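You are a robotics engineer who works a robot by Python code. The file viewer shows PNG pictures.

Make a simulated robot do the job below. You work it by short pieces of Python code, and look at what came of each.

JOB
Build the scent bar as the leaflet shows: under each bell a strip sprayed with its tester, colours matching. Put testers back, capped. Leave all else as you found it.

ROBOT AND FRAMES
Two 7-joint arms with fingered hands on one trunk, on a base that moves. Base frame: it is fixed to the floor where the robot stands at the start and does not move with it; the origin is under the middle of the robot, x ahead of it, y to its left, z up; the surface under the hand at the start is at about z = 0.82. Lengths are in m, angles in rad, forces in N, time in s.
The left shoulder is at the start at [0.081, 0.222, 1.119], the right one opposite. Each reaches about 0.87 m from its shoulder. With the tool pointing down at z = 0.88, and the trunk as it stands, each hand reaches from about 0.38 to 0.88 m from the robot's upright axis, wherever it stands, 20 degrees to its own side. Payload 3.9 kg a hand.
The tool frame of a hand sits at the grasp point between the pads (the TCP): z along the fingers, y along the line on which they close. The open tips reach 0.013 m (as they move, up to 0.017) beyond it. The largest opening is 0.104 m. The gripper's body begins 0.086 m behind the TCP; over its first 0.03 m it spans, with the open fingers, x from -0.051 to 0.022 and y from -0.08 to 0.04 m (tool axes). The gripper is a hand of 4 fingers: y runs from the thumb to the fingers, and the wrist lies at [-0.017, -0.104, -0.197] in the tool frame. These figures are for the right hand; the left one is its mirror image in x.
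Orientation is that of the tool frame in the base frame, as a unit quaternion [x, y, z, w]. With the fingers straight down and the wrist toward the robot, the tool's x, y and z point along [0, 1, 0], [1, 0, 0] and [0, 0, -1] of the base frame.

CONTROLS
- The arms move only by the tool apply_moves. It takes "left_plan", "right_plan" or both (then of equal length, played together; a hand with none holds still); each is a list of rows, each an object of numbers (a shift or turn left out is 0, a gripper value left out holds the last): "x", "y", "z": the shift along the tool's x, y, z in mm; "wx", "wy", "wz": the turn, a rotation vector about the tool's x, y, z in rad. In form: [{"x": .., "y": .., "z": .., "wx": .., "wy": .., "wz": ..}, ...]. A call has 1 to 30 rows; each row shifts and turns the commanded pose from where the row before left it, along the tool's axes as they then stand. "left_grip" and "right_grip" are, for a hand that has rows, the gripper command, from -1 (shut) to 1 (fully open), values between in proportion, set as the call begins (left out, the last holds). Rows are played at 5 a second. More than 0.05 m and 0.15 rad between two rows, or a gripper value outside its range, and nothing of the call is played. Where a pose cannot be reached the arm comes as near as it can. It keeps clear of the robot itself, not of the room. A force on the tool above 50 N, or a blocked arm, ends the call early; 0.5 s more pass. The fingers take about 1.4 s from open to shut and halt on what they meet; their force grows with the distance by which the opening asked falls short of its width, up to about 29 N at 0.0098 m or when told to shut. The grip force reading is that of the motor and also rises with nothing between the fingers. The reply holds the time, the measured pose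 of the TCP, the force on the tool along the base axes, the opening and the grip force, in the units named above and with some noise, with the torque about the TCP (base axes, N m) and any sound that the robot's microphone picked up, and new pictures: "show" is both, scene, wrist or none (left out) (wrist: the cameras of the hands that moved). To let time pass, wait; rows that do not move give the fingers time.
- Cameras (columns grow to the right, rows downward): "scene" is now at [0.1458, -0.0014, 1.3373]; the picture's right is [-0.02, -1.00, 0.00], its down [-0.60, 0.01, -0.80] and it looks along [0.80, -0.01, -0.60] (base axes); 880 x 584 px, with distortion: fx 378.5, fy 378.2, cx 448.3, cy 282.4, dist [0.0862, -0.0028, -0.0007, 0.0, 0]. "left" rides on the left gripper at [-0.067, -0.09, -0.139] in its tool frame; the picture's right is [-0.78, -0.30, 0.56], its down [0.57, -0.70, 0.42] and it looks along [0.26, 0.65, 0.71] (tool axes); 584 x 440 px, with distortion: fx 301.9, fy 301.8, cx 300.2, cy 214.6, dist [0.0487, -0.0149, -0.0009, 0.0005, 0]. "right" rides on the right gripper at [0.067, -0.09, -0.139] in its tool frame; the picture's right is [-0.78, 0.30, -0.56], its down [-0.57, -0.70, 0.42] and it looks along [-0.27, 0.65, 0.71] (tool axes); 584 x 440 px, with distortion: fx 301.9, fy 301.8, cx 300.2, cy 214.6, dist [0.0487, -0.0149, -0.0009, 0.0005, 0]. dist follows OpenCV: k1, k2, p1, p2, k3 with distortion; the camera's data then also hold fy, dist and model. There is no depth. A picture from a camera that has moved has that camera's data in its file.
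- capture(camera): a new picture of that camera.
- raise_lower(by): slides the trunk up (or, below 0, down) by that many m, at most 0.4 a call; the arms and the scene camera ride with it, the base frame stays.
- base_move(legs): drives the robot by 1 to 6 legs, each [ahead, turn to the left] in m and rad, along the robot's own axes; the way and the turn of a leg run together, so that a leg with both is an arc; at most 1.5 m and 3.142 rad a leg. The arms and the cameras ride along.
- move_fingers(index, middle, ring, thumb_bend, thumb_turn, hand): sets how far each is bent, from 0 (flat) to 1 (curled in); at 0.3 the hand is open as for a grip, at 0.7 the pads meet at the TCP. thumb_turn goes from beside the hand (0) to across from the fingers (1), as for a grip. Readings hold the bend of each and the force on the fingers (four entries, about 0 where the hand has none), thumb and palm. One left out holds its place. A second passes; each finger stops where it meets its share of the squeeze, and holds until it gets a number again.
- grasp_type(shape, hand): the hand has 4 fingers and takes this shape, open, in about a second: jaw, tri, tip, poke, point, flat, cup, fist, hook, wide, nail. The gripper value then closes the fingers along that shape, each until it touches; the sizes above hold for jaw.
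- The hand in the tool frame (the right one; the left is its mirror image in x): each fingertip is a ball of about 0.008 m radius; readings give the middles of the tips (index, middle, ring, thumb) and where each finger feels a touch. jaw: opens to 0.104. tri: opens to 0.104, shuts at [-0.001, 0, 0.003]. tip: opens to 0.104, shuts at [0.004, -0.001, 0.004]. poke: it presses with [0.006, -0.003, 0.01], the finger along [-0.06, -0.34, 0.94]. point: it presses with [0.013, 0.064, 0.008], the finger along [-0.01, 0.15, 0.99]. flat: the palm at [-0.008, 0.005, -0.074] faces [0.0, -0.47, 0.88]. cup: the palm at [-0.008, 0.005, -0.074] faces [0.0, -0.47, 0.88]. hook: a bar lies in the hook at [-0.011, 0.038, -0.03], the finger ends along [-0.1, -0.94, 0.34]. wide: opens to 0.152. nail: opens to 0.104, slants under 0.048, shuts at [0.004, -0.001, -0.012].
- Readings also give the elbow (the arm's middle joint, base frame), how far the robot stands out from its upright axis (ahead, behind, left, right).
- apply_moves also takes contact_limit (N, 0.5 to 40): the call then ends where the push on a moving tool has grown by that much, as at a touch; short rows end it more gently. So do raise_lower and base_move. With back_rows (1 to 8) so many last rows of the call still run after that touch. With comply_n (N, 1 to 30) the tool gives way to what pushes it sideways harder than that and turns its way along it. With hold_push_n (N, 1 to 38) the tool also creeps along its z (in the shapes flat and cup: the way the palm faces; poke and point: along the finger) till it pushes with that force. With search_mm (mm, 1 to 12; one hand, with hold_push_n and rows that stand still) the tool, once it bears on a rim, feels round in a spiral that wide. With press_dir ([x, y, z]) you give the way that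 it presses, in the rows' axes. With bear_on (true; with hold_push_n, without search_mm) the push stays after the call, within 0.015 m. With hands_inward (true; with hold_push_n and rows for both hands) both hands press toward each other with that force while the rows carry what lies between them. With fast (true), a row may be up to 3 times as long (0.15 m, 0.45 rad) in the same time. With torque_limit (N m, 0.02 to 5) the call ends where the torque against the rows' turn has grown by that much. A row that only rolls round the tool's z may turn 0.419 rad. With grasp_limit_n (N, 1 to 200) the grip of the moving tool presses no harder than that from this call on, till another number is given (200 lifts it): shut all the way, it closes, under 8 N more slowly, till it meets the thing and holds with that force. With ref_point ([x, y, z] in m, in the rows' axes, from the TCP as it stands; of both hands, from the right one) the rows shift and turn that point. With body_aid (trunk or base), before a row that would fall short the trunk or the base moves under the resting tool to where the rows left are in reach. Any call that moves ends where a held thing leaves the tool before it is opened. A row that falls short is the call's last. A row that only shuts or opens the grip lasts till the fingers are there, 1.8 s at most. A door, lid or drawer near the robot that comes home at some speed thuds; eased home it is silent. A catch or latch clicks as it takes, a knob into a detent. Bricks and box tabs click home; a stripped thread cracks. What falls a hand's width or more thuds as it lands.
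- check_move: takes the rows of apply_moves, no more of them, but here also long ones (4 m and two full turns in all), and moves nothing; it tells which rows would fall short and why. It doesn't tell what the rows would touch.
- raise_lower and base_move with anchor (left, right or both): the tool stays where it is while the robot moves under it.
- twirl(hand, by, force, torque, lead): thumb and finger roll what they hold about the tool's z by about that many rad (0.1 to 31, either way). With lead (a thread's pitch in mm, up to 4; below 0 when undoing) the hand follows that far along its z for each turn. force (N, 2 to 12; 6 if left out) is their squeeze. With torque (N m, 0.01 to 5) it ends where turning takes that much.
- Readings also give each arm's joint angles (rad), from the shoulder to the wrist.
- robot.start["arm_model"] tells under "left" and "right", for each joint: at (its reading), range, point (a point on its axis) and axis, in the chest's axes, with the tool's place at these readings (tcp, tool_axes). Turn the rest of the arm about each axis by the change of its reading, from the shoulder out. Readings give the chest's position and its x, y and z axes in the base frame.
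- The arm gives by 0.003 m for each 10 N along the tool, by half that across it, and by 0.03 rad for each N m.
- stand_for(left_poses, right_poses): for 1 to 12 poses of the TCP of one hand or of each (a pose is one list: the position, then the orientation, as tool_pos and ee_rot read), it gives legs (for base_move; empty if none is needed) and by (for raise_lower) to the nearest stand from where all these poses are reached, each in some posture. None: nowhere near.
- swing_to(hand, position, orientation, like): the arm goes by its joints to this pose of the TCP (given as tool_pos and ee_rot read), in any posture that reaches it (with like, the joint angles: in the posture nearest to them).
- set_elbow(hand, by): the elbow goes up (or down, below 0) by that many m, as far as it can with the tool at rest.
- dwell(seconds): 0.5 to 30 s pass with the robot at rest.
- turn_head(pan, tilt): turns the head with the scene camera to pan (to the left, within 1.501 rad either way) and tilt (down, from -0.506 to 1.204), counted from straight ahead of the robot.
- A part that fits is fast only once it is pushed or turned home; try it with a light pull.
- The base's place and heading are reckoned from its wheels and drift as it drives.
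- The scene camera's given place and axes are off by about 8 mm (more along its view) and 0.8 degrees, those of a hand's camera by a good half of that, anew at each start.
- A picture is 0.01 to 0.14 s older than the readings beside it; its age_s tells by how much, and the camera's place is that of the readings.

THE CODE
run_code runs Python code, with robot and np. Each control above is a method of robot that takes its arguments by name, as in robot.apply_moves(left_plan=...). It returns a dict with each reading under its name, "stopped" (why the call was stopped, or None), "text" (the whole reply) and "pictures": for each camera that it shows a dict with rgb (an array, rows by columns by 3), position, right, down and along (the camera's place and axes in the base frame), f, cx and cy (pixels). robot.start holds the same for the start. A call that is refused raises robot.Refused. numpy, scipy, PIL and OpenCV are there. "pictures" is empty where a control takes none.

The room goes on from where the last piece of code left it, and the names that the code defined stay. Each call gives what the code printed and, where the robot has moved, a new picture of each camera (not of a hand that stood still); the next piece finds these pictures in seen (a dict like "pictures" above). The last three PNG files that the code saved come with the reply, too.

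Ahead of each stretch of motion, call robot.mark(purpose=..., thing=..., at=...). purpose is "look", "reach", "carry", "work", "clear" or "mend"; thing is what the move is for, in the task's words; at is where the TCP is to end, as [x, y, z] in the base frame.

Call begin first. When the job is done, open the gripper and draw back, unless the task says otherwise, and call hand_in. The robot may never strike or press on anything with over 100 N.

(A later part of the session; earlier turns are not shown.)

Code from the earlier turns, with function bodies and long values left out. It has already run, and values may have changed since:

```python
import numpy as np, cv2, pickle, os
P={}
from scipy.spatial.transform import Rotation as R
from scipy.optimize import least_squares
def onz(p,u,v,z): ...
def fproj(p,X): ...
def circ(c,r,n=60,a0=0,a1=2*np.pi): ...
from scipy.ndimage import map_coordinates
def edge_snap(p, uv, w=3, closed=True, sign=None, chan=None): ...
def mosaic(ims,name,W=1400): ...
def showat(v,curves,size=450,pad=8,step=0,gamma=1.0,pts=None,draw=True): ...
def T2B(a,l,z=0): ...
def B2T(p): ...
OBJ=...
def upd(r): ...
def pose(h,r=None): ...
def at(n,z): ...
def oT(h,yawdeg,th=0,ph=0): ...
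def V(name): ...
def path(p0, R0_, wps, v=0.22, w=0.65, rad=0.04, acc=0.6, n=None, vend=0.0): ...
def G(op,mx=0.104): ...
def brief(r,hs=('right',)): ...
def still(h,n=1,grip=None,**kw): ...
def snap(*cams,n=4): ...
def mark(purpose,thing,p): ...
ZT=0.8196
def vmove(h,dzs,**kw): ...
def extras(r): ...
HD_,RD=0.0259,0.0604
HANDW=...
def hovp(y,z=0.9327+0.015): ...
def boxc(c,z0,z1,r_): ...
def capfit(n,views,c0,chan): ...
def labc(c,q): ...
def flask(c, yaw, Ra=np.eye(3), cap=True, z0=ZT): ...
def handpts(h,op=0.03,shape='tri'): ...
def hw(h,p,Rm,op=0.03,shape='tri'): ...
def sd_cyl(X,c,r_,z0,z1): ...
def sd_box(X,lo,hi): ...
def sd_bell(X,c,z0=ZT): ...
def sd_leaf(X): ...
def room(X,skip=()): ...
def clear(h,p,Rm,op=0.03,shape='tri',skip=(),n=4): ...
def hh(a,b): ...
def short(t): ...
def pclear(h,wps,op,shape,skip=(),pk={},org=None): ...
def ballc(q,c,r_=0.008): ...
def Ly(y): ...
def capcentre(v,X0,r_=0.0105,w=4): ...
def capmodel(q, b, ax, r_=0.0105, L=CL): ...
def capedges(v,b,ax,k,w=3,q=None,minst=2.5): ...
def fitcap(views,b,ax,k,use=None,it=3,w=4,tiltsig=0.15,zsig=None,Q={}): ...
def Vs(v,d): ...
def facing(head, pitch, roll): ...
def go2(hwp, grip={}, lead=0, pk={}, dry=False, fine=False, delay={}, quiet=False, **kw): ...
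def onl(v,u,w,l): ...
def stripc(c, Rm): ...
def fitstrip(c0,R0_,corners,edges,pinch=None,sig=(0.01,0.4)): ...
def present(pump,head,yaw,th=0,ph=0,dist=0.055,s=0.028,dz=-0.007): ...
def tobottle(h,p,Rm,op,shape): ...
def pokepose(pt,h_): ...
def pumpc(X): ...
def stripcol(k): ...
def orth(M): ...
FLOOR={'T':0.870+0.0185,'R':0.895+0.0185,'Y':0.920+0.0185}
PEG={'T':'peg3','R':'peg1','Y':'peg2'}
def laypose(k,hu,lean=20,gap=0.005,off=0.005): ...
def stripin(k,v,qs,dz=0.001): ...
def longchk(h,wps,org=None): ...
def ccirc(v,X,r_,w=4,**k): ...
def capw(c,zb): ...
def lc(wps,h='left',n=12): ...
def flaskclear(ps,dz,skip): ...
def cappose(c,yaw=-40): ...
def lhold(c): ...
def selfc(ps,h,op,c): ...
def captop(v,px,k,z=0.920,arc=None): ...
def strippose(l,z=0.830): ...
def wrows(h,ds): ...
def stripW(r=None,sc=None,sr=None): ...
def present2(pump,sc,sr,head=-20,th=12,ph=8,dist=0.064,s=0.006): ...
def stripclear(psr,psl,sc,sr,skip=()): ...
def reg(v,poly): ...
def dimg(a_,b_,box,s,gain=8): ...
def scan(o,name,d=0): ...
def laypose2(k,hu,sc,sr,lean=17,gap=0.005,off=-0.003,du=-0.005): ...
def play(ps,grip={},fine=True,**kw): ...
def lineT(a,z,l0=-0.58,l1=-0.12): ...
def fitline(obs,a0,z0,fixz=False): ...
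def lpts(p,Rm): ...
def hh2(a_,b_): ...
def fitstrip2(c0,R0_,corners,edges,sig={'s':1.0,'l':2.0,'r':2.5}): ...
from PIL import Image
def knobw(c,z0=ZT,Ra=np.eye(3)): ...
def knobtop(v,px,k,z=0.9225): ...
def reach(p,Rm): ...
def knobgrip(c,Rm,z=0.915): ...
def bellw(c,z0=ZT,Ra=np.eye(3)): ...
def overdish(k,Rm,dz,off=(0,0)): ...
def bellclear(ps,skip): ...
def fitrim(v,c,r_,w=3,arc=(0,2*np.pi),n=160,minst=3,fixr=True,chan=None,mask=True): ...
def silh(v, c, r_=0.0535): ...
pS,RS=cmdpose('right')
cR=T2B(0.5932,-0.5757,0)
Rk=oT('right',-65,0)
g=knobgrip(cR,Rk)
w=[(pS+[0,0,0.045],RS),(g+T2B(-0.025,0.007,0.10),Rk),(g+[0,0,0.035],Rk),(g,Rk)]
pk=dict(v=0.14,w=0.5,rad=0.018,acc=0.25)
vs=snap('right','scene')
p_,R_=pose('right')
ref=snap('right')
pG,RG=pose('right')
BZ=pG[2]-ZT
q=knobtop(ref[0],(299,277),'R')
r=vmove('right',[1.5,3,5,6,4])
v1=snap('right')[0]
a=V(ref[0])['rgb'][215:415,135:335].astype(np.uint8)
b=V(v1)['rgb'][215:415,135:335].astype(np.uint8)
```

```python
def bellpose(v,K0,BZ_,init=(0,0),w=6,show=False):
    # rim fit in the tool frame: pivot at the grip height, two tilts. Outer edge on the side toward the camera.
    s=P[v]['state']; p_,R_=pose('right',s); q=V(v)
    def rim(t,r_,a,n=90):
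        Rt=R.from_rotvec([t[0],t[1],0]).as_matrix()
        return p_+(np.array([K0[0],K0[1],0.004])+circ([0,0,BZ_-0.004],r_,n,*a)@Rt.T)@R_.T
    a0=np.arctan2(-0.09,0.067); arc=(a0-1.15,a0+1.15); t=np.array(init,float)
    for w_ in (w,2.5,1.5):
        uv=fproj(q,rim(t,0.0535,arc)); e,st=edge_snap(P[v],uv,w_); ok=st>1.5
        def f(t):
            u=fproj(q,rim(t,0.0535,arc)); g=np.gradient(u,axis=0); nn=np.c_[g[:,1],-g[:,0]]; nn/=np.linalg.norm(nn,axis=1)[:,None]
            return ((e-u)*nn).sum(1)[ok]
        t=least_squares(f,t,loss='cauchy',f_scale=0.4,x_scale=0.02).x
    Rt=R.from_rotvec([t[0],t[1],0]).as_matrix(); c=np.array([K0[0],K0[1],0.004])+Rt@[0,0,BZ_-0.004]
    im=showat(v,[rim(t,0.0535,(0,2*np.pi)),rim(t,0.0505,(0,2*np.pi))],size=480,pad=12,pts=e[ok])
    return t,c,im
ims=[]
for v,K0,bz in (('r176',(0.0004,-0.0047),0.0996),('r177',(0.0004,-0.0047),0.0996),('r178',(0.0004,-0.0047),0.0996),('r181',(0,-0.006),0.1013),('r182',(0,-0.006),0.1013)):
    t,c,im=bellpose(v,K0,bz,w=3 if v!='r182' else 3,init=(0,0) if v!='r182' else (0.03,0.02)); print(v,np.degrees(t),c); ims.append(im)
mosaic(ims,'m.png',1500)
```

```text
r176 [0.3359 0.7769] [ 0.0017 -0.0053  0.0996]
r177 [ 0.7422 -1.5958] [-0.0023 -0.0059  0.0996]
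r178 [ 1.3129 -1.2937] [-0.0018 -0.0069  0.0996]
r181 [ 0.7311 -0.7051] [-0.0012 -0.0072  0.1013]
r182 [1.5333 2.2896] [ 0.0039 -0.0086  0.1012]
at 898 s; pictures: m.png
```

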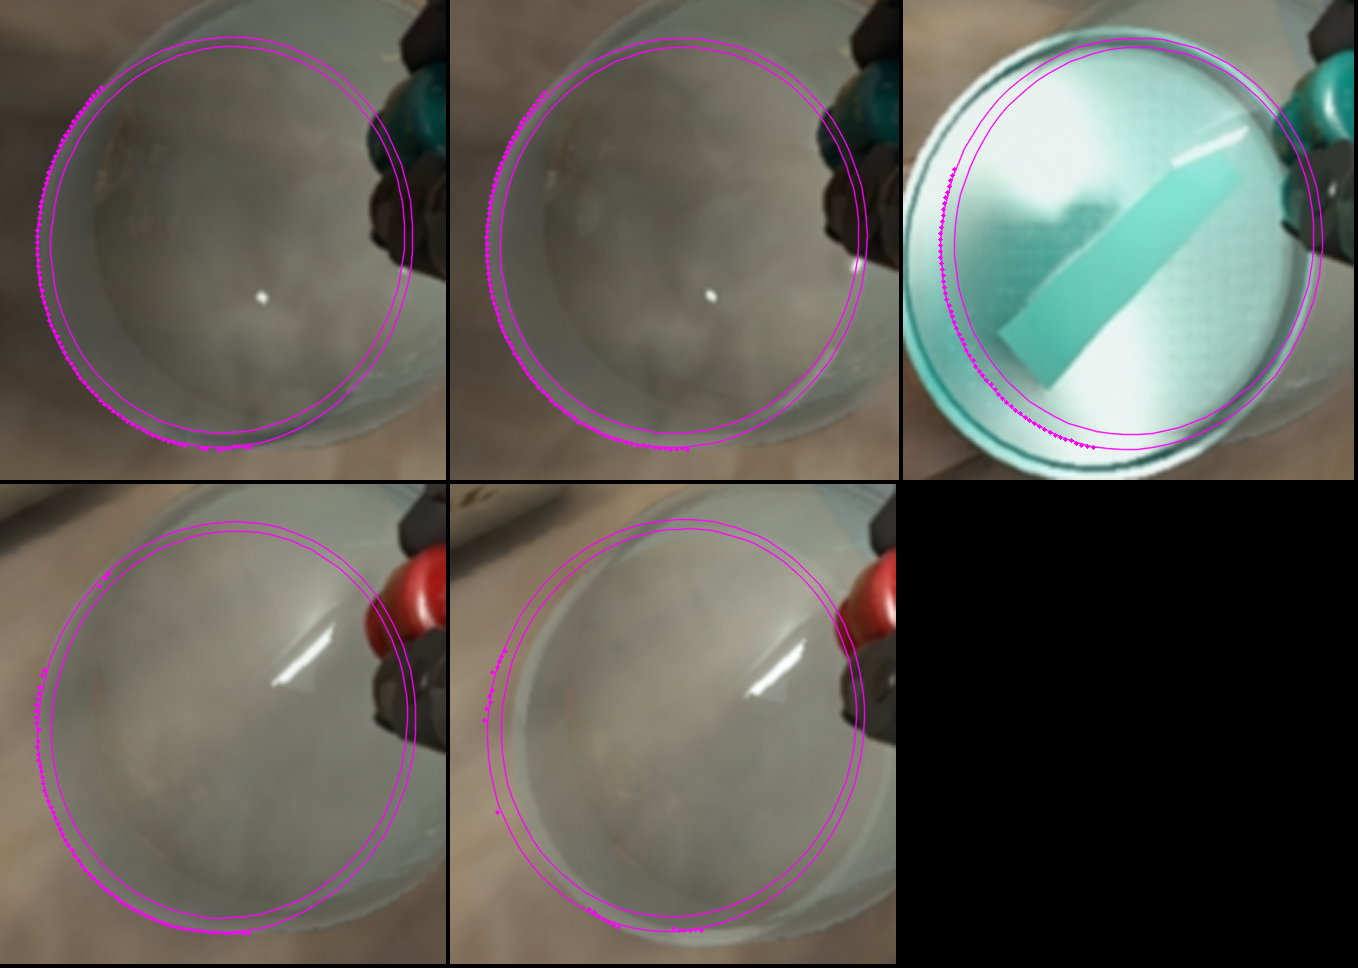

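```python
def bandfit(v,K0,BZ_,rng=6,rm=0.052):
    s=P[v]['state']; p_,R_=pose('right',s); q=V(v)
    im=cv2.GaussianBlur(P[v]['rgb'].astype(np.float32).mean(2),(0,0),0.7)
    hm=np.zeros(im.shape,np.uint8); cv2.fillPoly(hm,[HANDW.astype(np.int32)],1); cv2.circle(hm,(290,290),28,1,-1)
    def rim(t,r_,n=120):
        Rt=R.from_rotvec([t[0],t[1],0]).as_matrix()
        return p_+(np.array([K0[0],K0[1],0.004])+circ([0,0,BZ_-0.004],r_,n)@Rt.T)@R_.T
    def sc(t):
        u=[fproj(q,rim(t,r_)) for r_ in (rm-0.003,rm,rm+0.003)]
        I=[map_coordinates(im,[x[:,1],x[:,0]],order=1) for x in u]
        ok=map_coordinates(hm,[u[1][:,1],u[1][:,0]],order=0)==0
        return (np.clip(I[1]-I[0],-6,6)+np.clip(I[1]-I[2],-6,6))[ok].sum()
    best=max(((sc(np.radians([a,b])),a,b) for a in np.arange(-rng,rng+.1,0.5) for b in np.arange(-rng,rng+.1,0.5)))
    best=max(((sc(np.radians([a,b])),a,b) for a in best[1]+np.arange(-.5,.51,0.1) for b in best[2]+np.arange(-.5,.51,0.1)))
    t=np.radians(best[1:]); Rt=R.from_rotvec([t[0],t[1],0]).as_matrix(); c=np.array([K0[0],K0[1],0.004])+Rt@[0,0,BZ_-0.004]
    return t,c,best[0],showat(v,[rim(t,0.0535),rim(t,0.0505)],size=600,pad=12)
v2=snap('right',n=8)[0]
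ims=[]
for v,K0,bz in (('r177',(0.0004,-0.0047),0.0996),('r182',(0,-0.006),0.1013),(v2,(0,-0.006),0.1013)):
    t,c,s_,im=bandfit(v,K0,bz); print(v,np.degrees(t),c,s_); ims.append(im)
mosaic(ims,'m.png',1800)
```

```text
views ['r183']
r177 [ 0.3 -0.6] [-0.0006 -0.0052  0.0996] 706.9771
r182 [ 1.8 -1. ] [-0.0017 -0.0091  0.1012] 601.8379
r183 [ 1.8 -1. ] [-0.0017 -0.0091  0.1012] 598.73096
at 898 s; pictures: m.png
```

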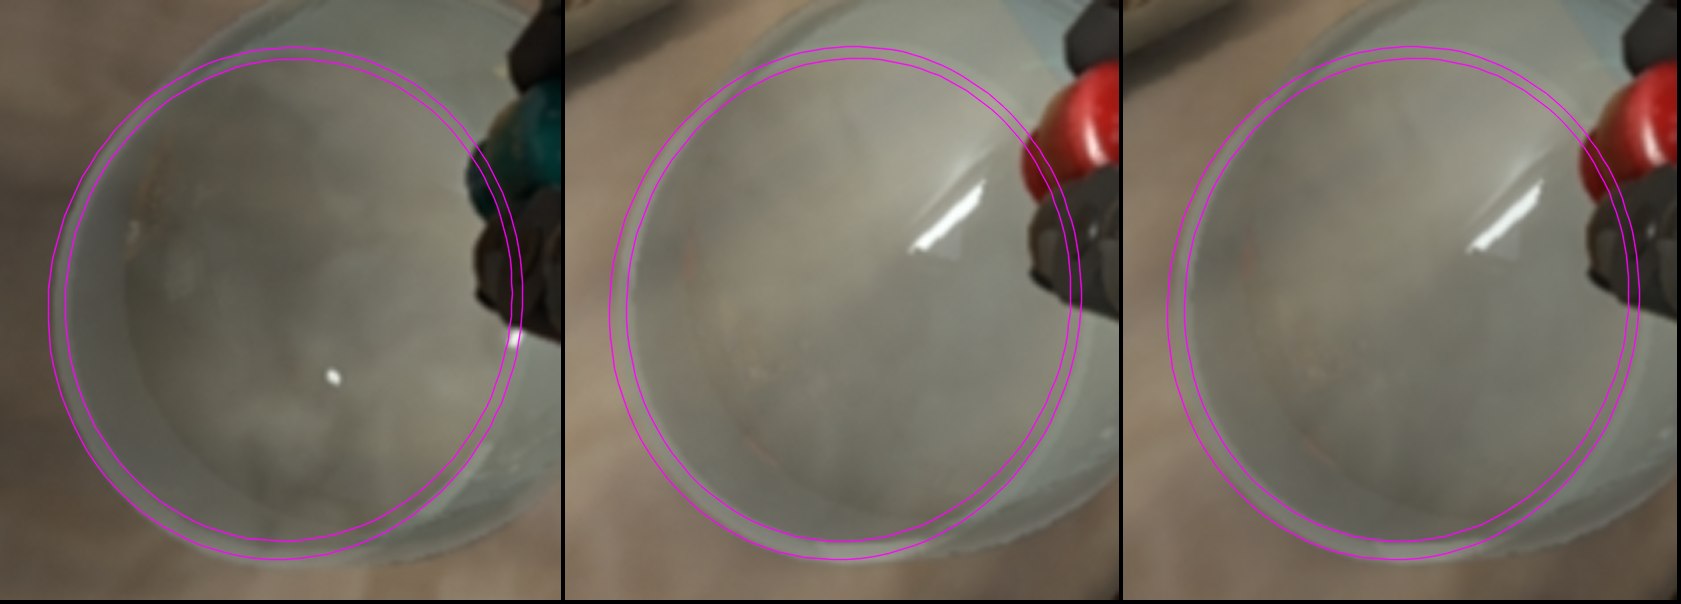

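```python
r=upd(robot.raise_lower(by=0.12)); brief(r,['right','left']); extras(r)
vs=snap('right','scene')
t,c,s_,im=bandfit(vs[0],(0,-0.006),0.1013); print(np.degrees(t),c,s_)
mosaic([im],'m.png',700)
```

```text
right T [ 0.5951 -0.5787  1.0592] B [ 0.4098 -0.7218  1.0592] F [-0.1, 0.1, -1.7] M [0.03, -0.02, 0.02] op 0.0071 gf 20.1 ff [13.5, 7.1, 0.0, 0.0, 19.2, 0.1]
   q [0.176, 1.063, 0.03, 1.164, 0.52, -1.14, 0.939] elbowT [ 0.2378 -0.3099  1.2414] z [ 0.0003 -0.004  -1.    ] tips [[0.0068, 0.0092, 0.0043], [-0.0112, 0.0055, 0.0039], [-0.0305, -0.0045, -0.0639], [-0.0003, -0.0235, 0.0031]]
left T [0.5524 0.4792 1.1507] B [0.6642 0.3059 1.1507] F [-0.8, -0.1, -0.1] M [0.02, 0.0, -0.02] op 0.0597 gf 0.1 ff [0.1, 0.1, 0.0, 0.0, 0.0, 0.0]
   q [0.731, 2.11, -1.152, 2.403, 1.602, -0.241, 0.738] elbowT [0.1531 0.6451 1.5008] z [-0.1232 -0.4011 -0.9077] tips [[-0.0102, 0.0368, 0.0042], [0.0099, 0.0384, 0.0042], [0.0297, -0.0062, -0.0538], [0.0001, -0.0387, 0.0033]]
t 899.6 stopped None chest z 1.375 {'right_touch': [[0.0057, 0.004, 0.0055], [-0.0066, 0.0027, 0.0046], None, [0.0002, -0.0174, 0.0048]]}
[]
views ['r184', 's184']
[ 1.9 -0.8] [-0.0014 -0.0092  0.1012] 587.12805
at 900 s; pictures: scene, right, left, m.png
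```

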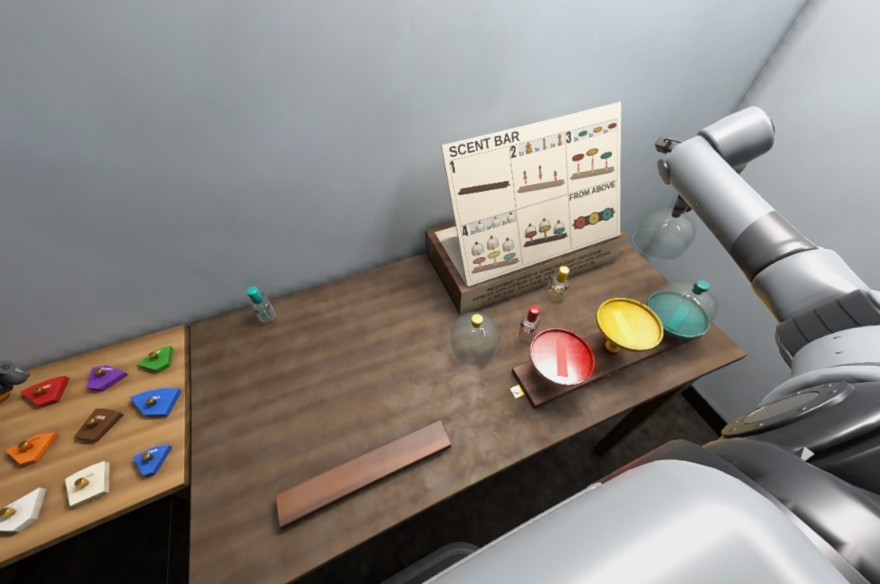

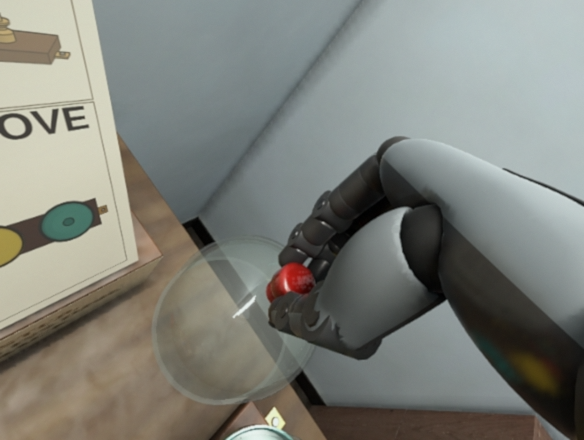

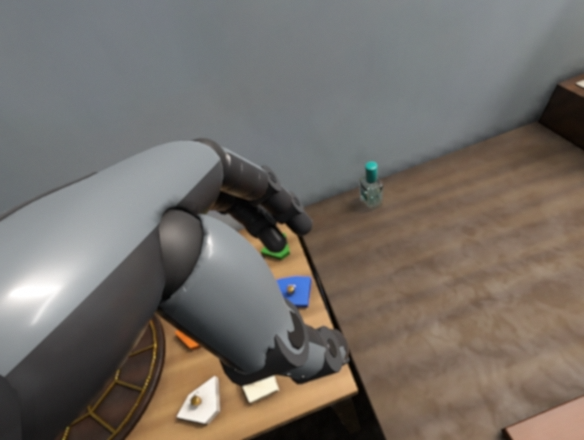

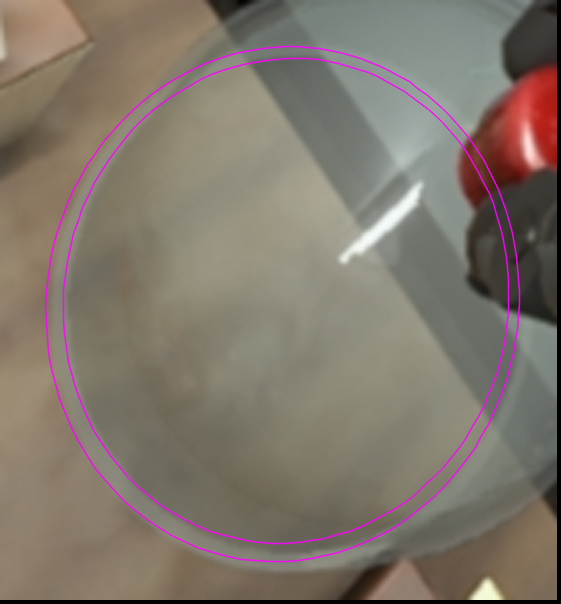

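```python
cB=np.array([-0.0009,-0.0085,0.1012]); Rt=R.from_rotvec(np.radians([1.8,-0.5,0])).as_matrix(); BK=cB*[1,1,0]
def overdish2(k,yaw,dz,off=(0,0)):
    Rm=oT('right',yaw,0)@Rt.T; return at(PEG[k],FLOOR[k]+dz)+T2B(*off,0)-Rm@cB,Rm
pk=dict(v=0.17,w=0.5,rad=0.035,acc=0.25)
for yw in (-110,-90,-75,-60,-45,-30):
    h,Rd=overdish2('R',yw,0.018)
    w=[(T2B(0.585,-0.34,1.07),None),(h+T2B(0.03,0,0.035),Rd),(h+[0,0,0.015],Rd),(h,Rd)]
    print(yw,longchk('right',w+[(h-[0,0,0.02],Rd)])[:120],bellclear(path(*pose('right'),w,**{**pk,'n':60}),('bellR','table')))
```

```text
-110 every row is in reach [('dishR', 10), ('dishY', 27), ('bellT', 43), ('botR', 45), ('botY', 45)]
-90 every row is in reach [('dishR', 10), ('dishY', 26), ('bellT', 42), ('botY', 45), ('botR', 45)]
-75 every row is in reach [('dishR', 10), ('dishY', 26), ('bellT', 42), ('botY', 45), ('botR', 45)]
-60 every row is in reach [('dishR', 10), ('dishY', 25), ('bellT', 42), ('botY', 45), ('botR', 45)]
-45 every row is in reach [('dishR', 10), ('dishY', 24), ('bellT', 42), ('botY', 45), ('botR', 46)]
-30 every row is in reach [('dishR', 10), ('dishY', 24), ('bellT', 42), ('botY', 45), ('botR', 46)]
at 900 s; pictures: scene
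```

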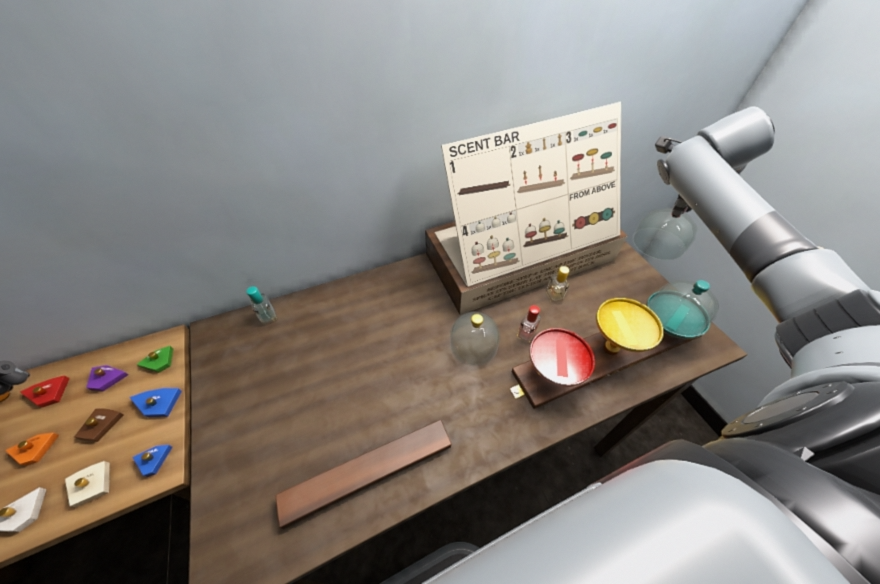

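```python
h,Rd=overdish2('R',-65,0.018)
w=[(T2B(0.585,-0.34,1.07),None),(h+T2B(0.03,0,0.035),Rd),(h+[0,0,0.015],Rd),(h,Rd)]
mark('carry','red bell',h-[0,0,0.018])
r=go2({'right':w},pk=pk)
vs=snap('right','scene',n=6); print('err',B2T(pose('right')[0]-h),np.degrees(R.from_matrix(Rd.T@pose('right')[1]).as_rotvec()))
p_,R_=pose('right'); cb=p_+R_@cB; cd=at('peg1',FLOOR['R']+0.0075)
print('bell',B2T(cb),'dish',B2T(cd))
ims=[showat(v,[circ(cb,0.0535),circ(cd,RD)],size=750,pad=10,gamma=1.0) for v in vs]+[showat(v,[circ(cb,0.0535),circ(cd,RD)],size=750,pad=10,draw=False,step=10) for v in vs]
mosaic(ims,'m.png',1520)
```

```text
17 rows
right T [ 0.453  -0.2365  1.0335] B [ 0.3689 -0.3536  1.0335] F [-0.1, 0.5, -2.0] M [-0.01, -0.02, 0.01] op 0.0064 gf 19.6 ff [13.6, 8.0, 0.0, 0.1, 19.0, 0.0]
   q [-0.475, 0.801, -0.185, 2.391, -0.063, -1.677, 1.611] elbowT [ 0.0613 -0.2594  1.1926] z [ 0.0124 -0.0311 -0.9994] tips [[0.0068, 0.0092, 0.0043], [-0.0109, 0.0074, 0.0037], [-0.0305, -0.0045, -0.0639], [-0.0018, -0.0223, 0.0035]]
t 903.4 stopped None chest z 1.3784 {'right_touch': [[0.0051, 0.0037, 0.0051], [-0.0066, 0.0028, 0.0051], None, [0.0009, -0.0168, 0.0046]], "right joints allow a turn about the tool's z of": [0.349, -1.396]}
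views ['r185', 's185']
err [ 0.001  -0.0009  0.0006] [-0.0716 -0.0684 -0.0487]
bell [ 0.4506 -0.2319  0.9321] dish [ 0.4497 -0.2308  0.921 ]
at 903 s; pictures: scene, right, m.png
```

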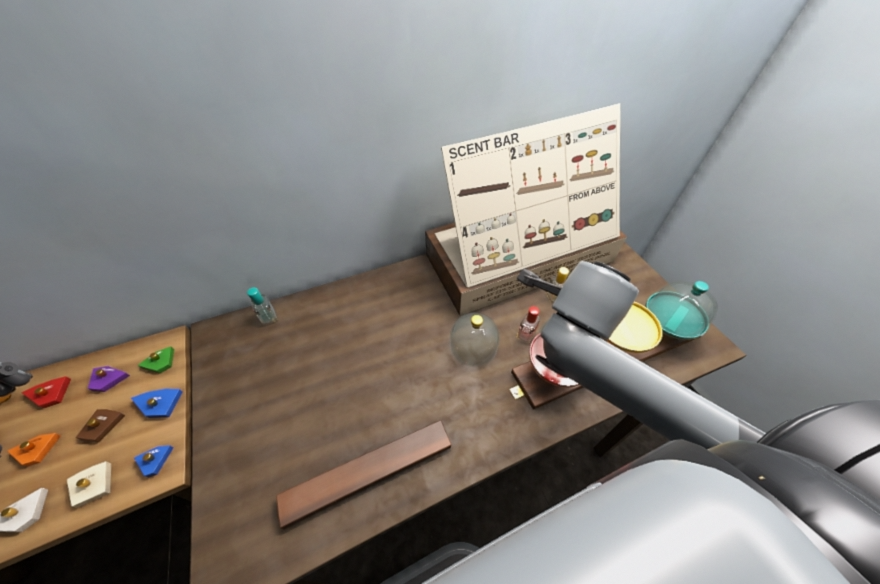

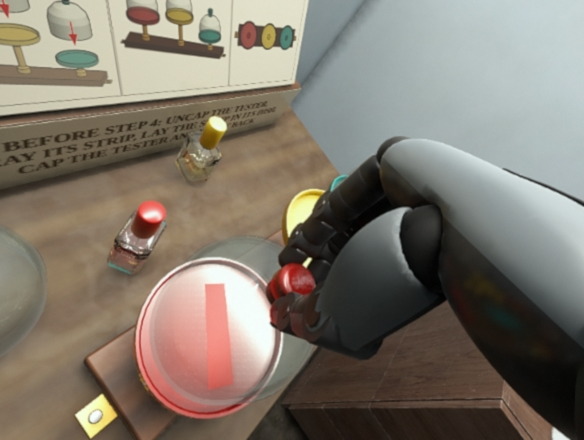

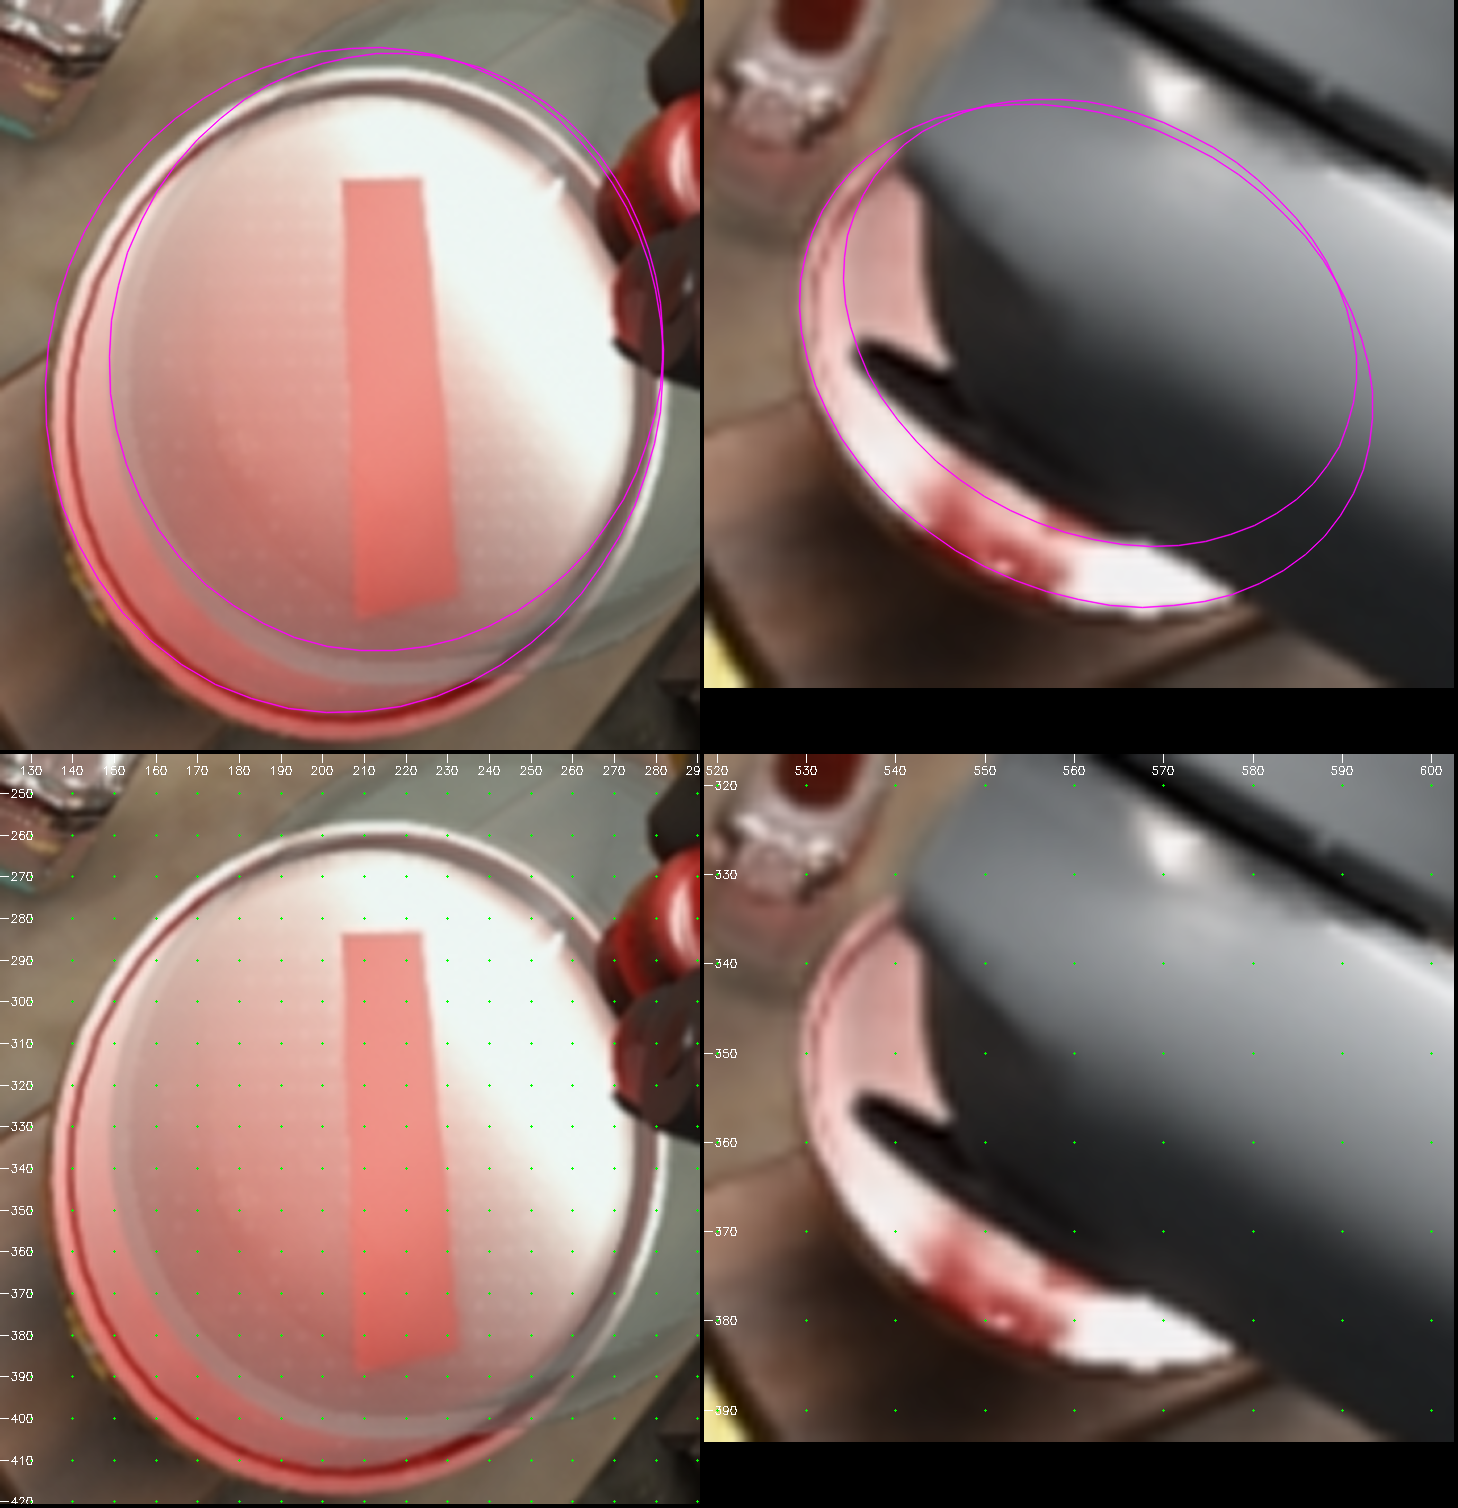

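```python
v=vs[0]
d0=onz(V(v),208.5,337,cd[2]); 
d,rd,e1=fitrim(v,cd+T2B(-0.004,0.001,0),RD,w=3,fixr=False); print('dish',B2T(d),rd)
pts=np.array([(149.5,333),(151,350),(156,367),(164,380),(175,391.5),(190,400),(205,404),(220,404.5),(232,403.3),(151,314),(155,299),(160,288)])
X=np.array([onz(V(v),*p,cb[2]) for p in pts]); s=least_squares(lambda x:np.linalg.norm(X[:,:2]-x[:2],axis=1)-x[2],[*cb[:2],0.0535],x_scale=0.01); print('manual',B2T(np.r_[s.x[:2],0]),s.x[2],np.round(s.fun*1e3,1))
b,rb,e2=fitrim(v,np.r_[s.x[:2],cb[2]],0.0535,w=2,arc=(silh(v,cb)[0]-0.2,silh(v,cb)[1]+0.2),n=80,minst=1.5,chan=[1,-.5,-.5]); print('bell',B2T(b),'dish-bell',B2T(d-b))
b2,rb2,e3=fitrim(v,np.r_[s.x[:2],cb[2]],0.0535,w=2,arc=(silh(v,cb)[0]-0.2,silh(v,cb)[1]+0.2),n=80,minst=1.5,chan=[1,-.5,-.5],fixr=False); print('bell free r',B2T(b2),rb2)
print('tool',R_.T@(b-p_))
mosaic([showat(v,[circ(b,0.0535),circ(b,0.0505),circ(d,rd)],size=900,pad=10,pts=np.vstack([e1,e2]))],'m.png',1000)
```

```text
dish [ 0.4457 -0.2293  0.921 ] 0.0601268691965973
manual [ 0.4469 -0.2325  0.    ] 0.05613413000168712 [-0.6 -0.3  0.3  0.3  0.4  0.1 -0.2 -0.4  0.1 -0.4  0.1  0.5]
bell [ 0.4468 -0.2331  0.9321] dish-bell [-0.0011  0.0037 -0.0111]
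bell free r [ 0.447  -0.2325  0.9321] 0.05332733560987498
tool [-0.0049 -0.009   0.1012]
at 903 s; pictures: m.png
```

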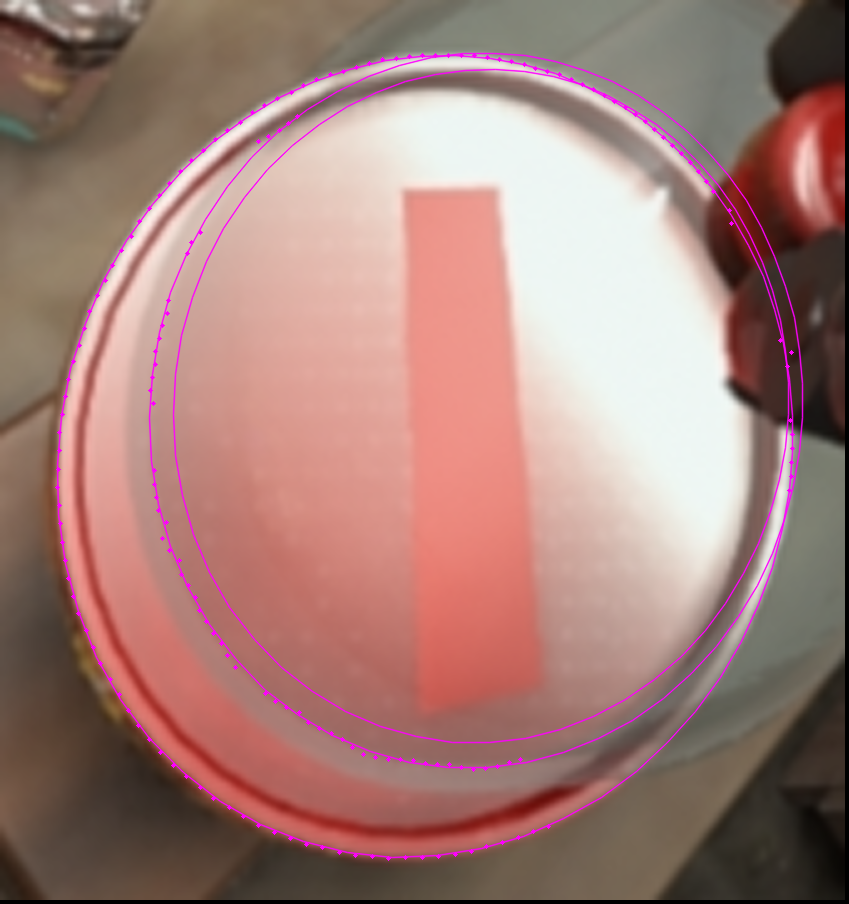

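```python
def polar(v,c,Rb=np.eye(3),r0=0.044,r1=0.062):
    q=V(v); im=P[v]['rgb'].astype(np.float32); rs=np.arange(r0,r1,0.0001); an=np.radians(np.arange(0,360,0.5))
    out=np.zeros((len(rs),len(an),3),np.float32)
    for i,r_ in enumerate(rs):
        X=c+np.c_[r_*np.cos(an),r_*np.sin(an),0*an]@Rb.T; u=fproj(q,X)
        for k in range(3): out[i,:,k]=map_coordinates(im[:,:,k],[u[:,1],u[:,0]],order=3)
    g=out.mean(2); g=cv2.GaussianBlur(g,(0,0),sigmaX=5,sigmaY=1); g=np.clip((g-np.median(g,0))*7+128,0,255)
    o=cv2.resize(np.dstack([g]*3).astype(np.uint8),None,fx=2,fy=1.6,interpolation=cv2.INTER_LINEAR)
    for r_ in (0.048,0.050,0.052,0.054,0.056,0.058):
        y=int((r_-r0)/0.0001*1.6)
        for x in range(0,o.shape[1],60): cv2.line(o,(x,y),(x+8,y),(255,0,255),1)
        cv2.putText(o,'%d'%round(r_*1000),(10,y),0,0.4,(0,255,0),1)
    return o
ims=[]
for v,c_,t in (('r177',(-0.0006,-0.0052,0.0996),(0.3,-0.6)),('r182',(-0.003,-0.009,0.1012),(1.8,-1.5)),('r184',(-0.003,-0.009,0.1012),(1.8,-1.5)),('r185',(-0.003,-0.009,0.1012),(1.8,-1.5))):
    p_,R_=pose('right',P[v]['state']); ims.append(polar(v,p_+R_@np.array(c_),R_@R.from_rotvec(np.radians([*t,0])).as_matrix()))
Image.fromarray(np.vstack(ims)).save('m.png')
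```

```text
at 903 s; pictures: m.png
```

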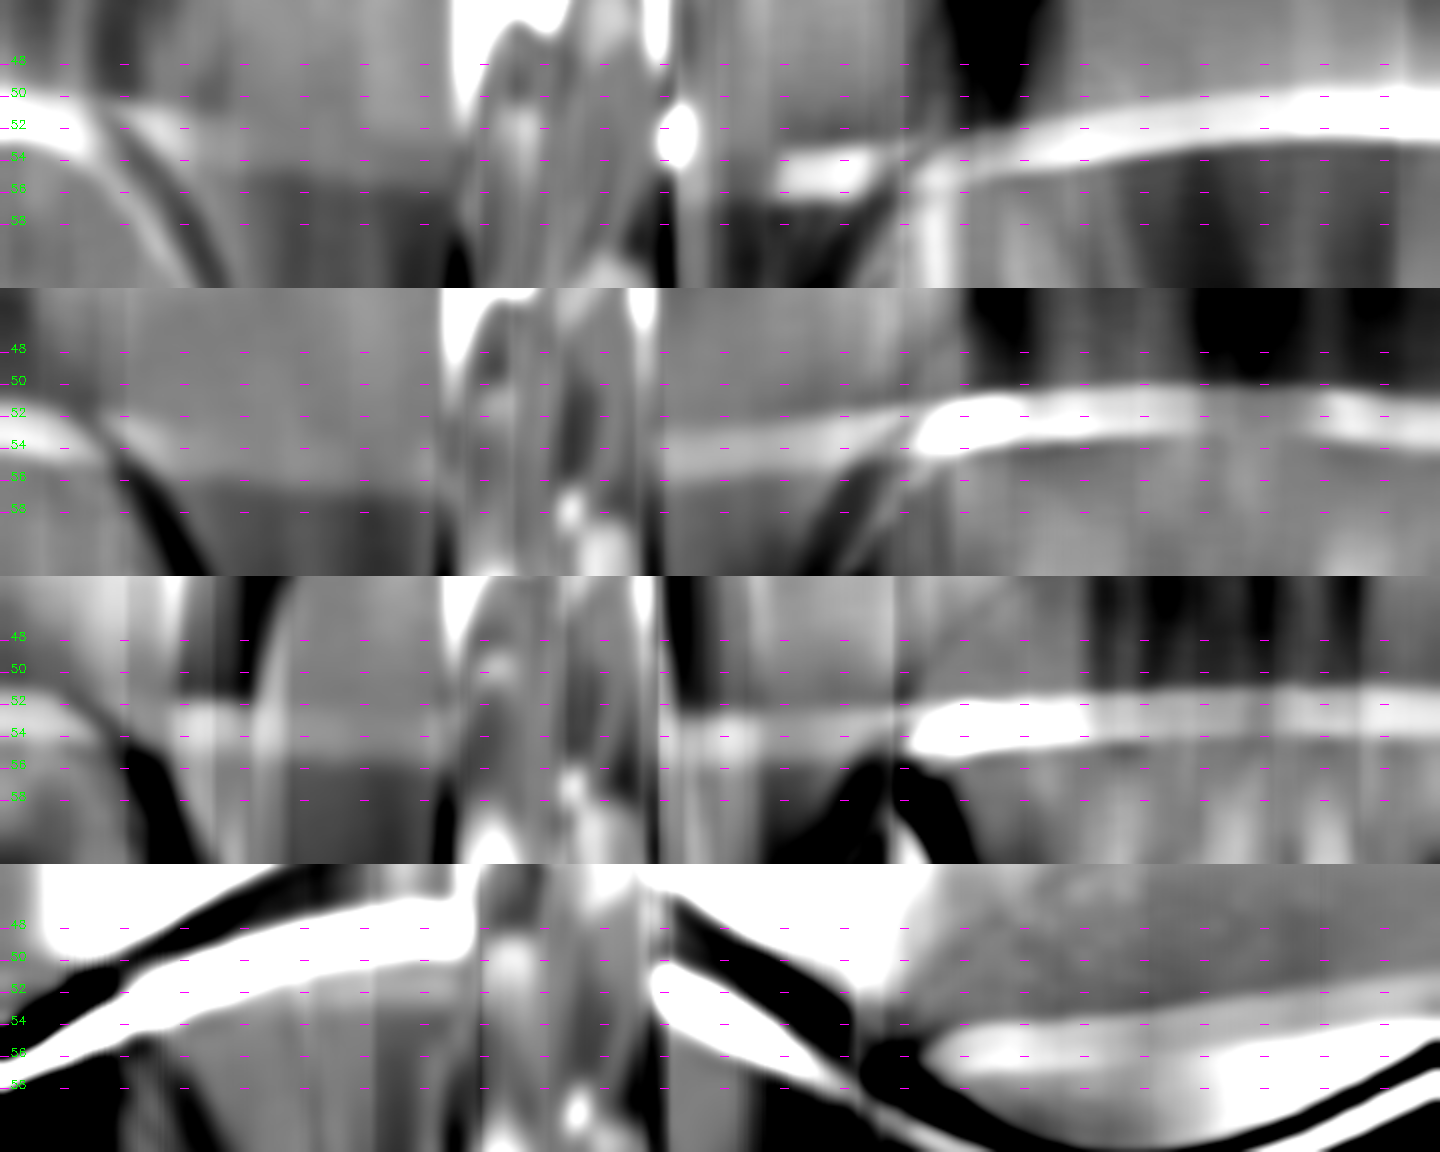

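```python
def ringfit(v,c,arcs,it=2,w=2.0):
    # arcs: (radius, a0, a1 in degrees in the tool's xy, channel)
    p_,R_=pose('right',P[v]['state']); q=V(v); c=np.array(c,float); Rb=R_@Rt
    def arc(c,r_,a0,a1): an=np.radians(np.arange(a0,a1,2.0)); return c+np.c_[r_*np.cos(an),r_*np.sin(an),0*an]@Rb.T
    for k in range(it):
        E=[edge_snap(P[v],fproj(q,arc(c,r_,a0,a1)),w if k==0 else 1.3,chan=ch) for r_,a0,a1,ch in arcs]
        def f(x):
            out=[]
            for (r_,a0,a1,ch),(e,st) in zip(arcs,E):
                u=fproj(q,arc(np.r_[x,c[2]],r_,a0,a1)); g=np.gradient(u,axis=0); nn=np.c_[g[:,1],-g[:,0]]; nn/=np.linalg.norm(nn,axis=1)[:,None]
                out.append(((e-u)*nn).sum(1)[st>1.0])
            return np.concatenate(out)
        s=least_squares(f,c[:2],loss='cauchy',f_scale=0.4,x_scale=0.001); c[:2]=s.x
    return c,np.vstack([e[st>1.0] for e,st in E]),np.median(abs(s.fun))
v='r185'; p_,R_=pose('right'); ch=[1,-.5,-.5]
b,e,res=ringfit(v,p_+R_@np.array([-0.0037,-0.011,0.1012]),[(0.055,235,370,ch),(0.052,235,370,ch),(0.055,80,110,None)])
print(B2T(b),res,'tool',R_.T@(b-p_),'dish-bell',B2T(d-b))
mosaic([showat(v,[circ(b,0.055),circ(b,0.052),circ(d,rd)],size=900,pad=10,pts=e)],'m.png',1000)
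```

```text
[ 0.4467 -0.2314  0.932 ] 0.1885344666094745 tool [-0.0043 -0.0106  0.1012] dish-bell [-0.001  0.002 -0.011]
at 903 s; pictures: m.png
```

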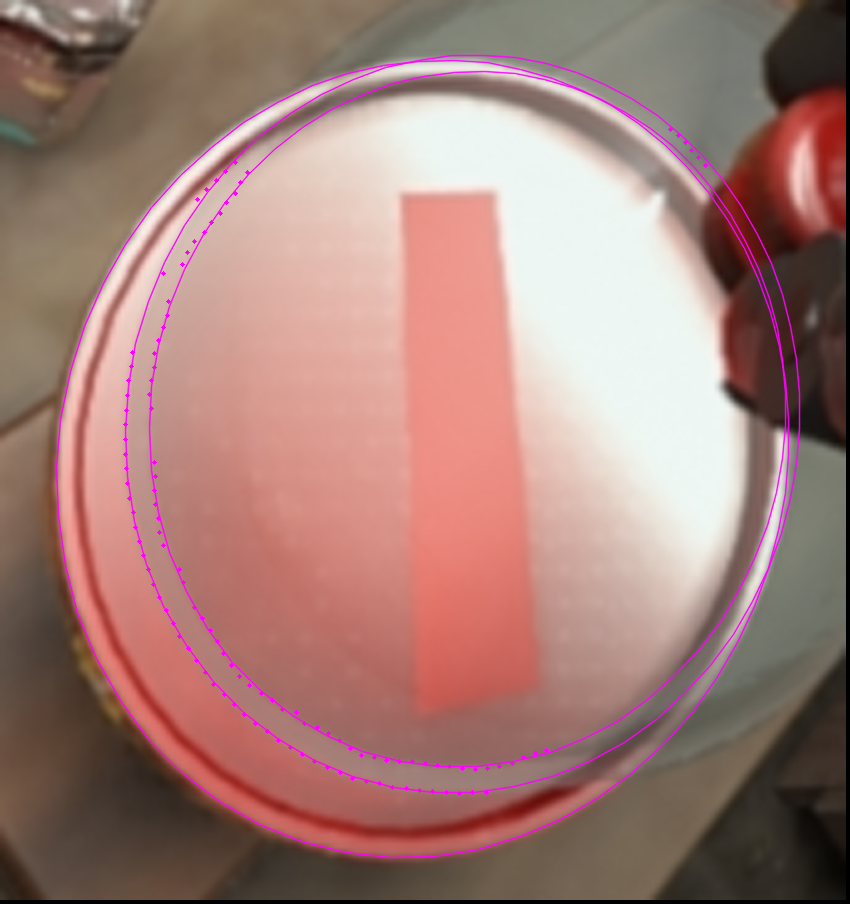

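```python
st=[T2B(-0.0006,0.0012,-0.003),T2B(-0.0004,0.0007,-0.004),T2B(0,0,-0.003),T2B(0,0,-0.0025),T2B(0,0,-0.002),T2B(0,0,-0.0015),T2B(0,0,-0.0015),T2B(0,0,-0.001),T2B(0,0,-0.001),T2B(0,0,-0.001),T2B(0,0,-0.001)]
r=upd(robot.apply_moves(right_plan=wrows('right',st),contact_limit=2.0)); brief(r); 
p_,R_=pose('right'); cb=p_+R_@np.array([-0.0043,-0.0106,0.1012]); print('bell bottom',B2T(cb),'floor',FLOOR['R'])
vs=snap('right',n=6); v=vs[0]
d,rd,e1=fitrim(v,d,RD,w=3,fixr=False); print('dish',B2T(d),rd)
mosaic([showat(v,[circ(cb,0.055),circ(d,RD)],size=750,pad=10,draw=dr) for dr in (True,False)],'m.png',1520)
```

```text
right T [ 0.4514 -0.2339  1.0149] B [ 0.3681 -0.3506  1.0149] F [-0.1, 1.1, -1.0] M [-0.03, 0.01, -0.02] op 0.0064 gf 20.0 ff [15.6, 7.4, 0.1, 0.0, 20.5, 0.1]
   q [-0.478, 0.787, -0.222, 2.349, -0.098, -1.635, 1.63] elbowT [ 0.0596 -0.2579  1.1871] z [ 0.0141 -0.027  -0.9995] tips [[0.0076, 0.0077, 0.0054], [-0.0114, 0.0068, 0.0038], [-0.0305, -0.0045, -0.0639], [-0.0008, -0.0235, 0.0028]]
t 906.0 stopped stopped in row 10 (right hand): the force on the tool changed by as much as was asked; the commanded pose now lies on the row's line, as far along as the tool got chest z 1.3783 {'right_touch': [[0.0056, 0.0041, 0.0047], [-0.0064, 0.0027, 0.0046], None, [0.0, -0.017, 0.0044]], "right joints allow a turn about the tool's z of": [0.873, -1.396], 'stopped in row 10 (right hand)': "the force on the tool changed by as much as was asked; the commanded pose now lies on the row's line, as far along as the tool got"}
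bell bottom [ 0.4451 -0.2283  0.9134] floor 0.9135
views ['r186']
dish [ 0.4449 -0.2293  0.921 ] 0.06020153623367416
at 906 s; pictures: scene, right, m.png
```

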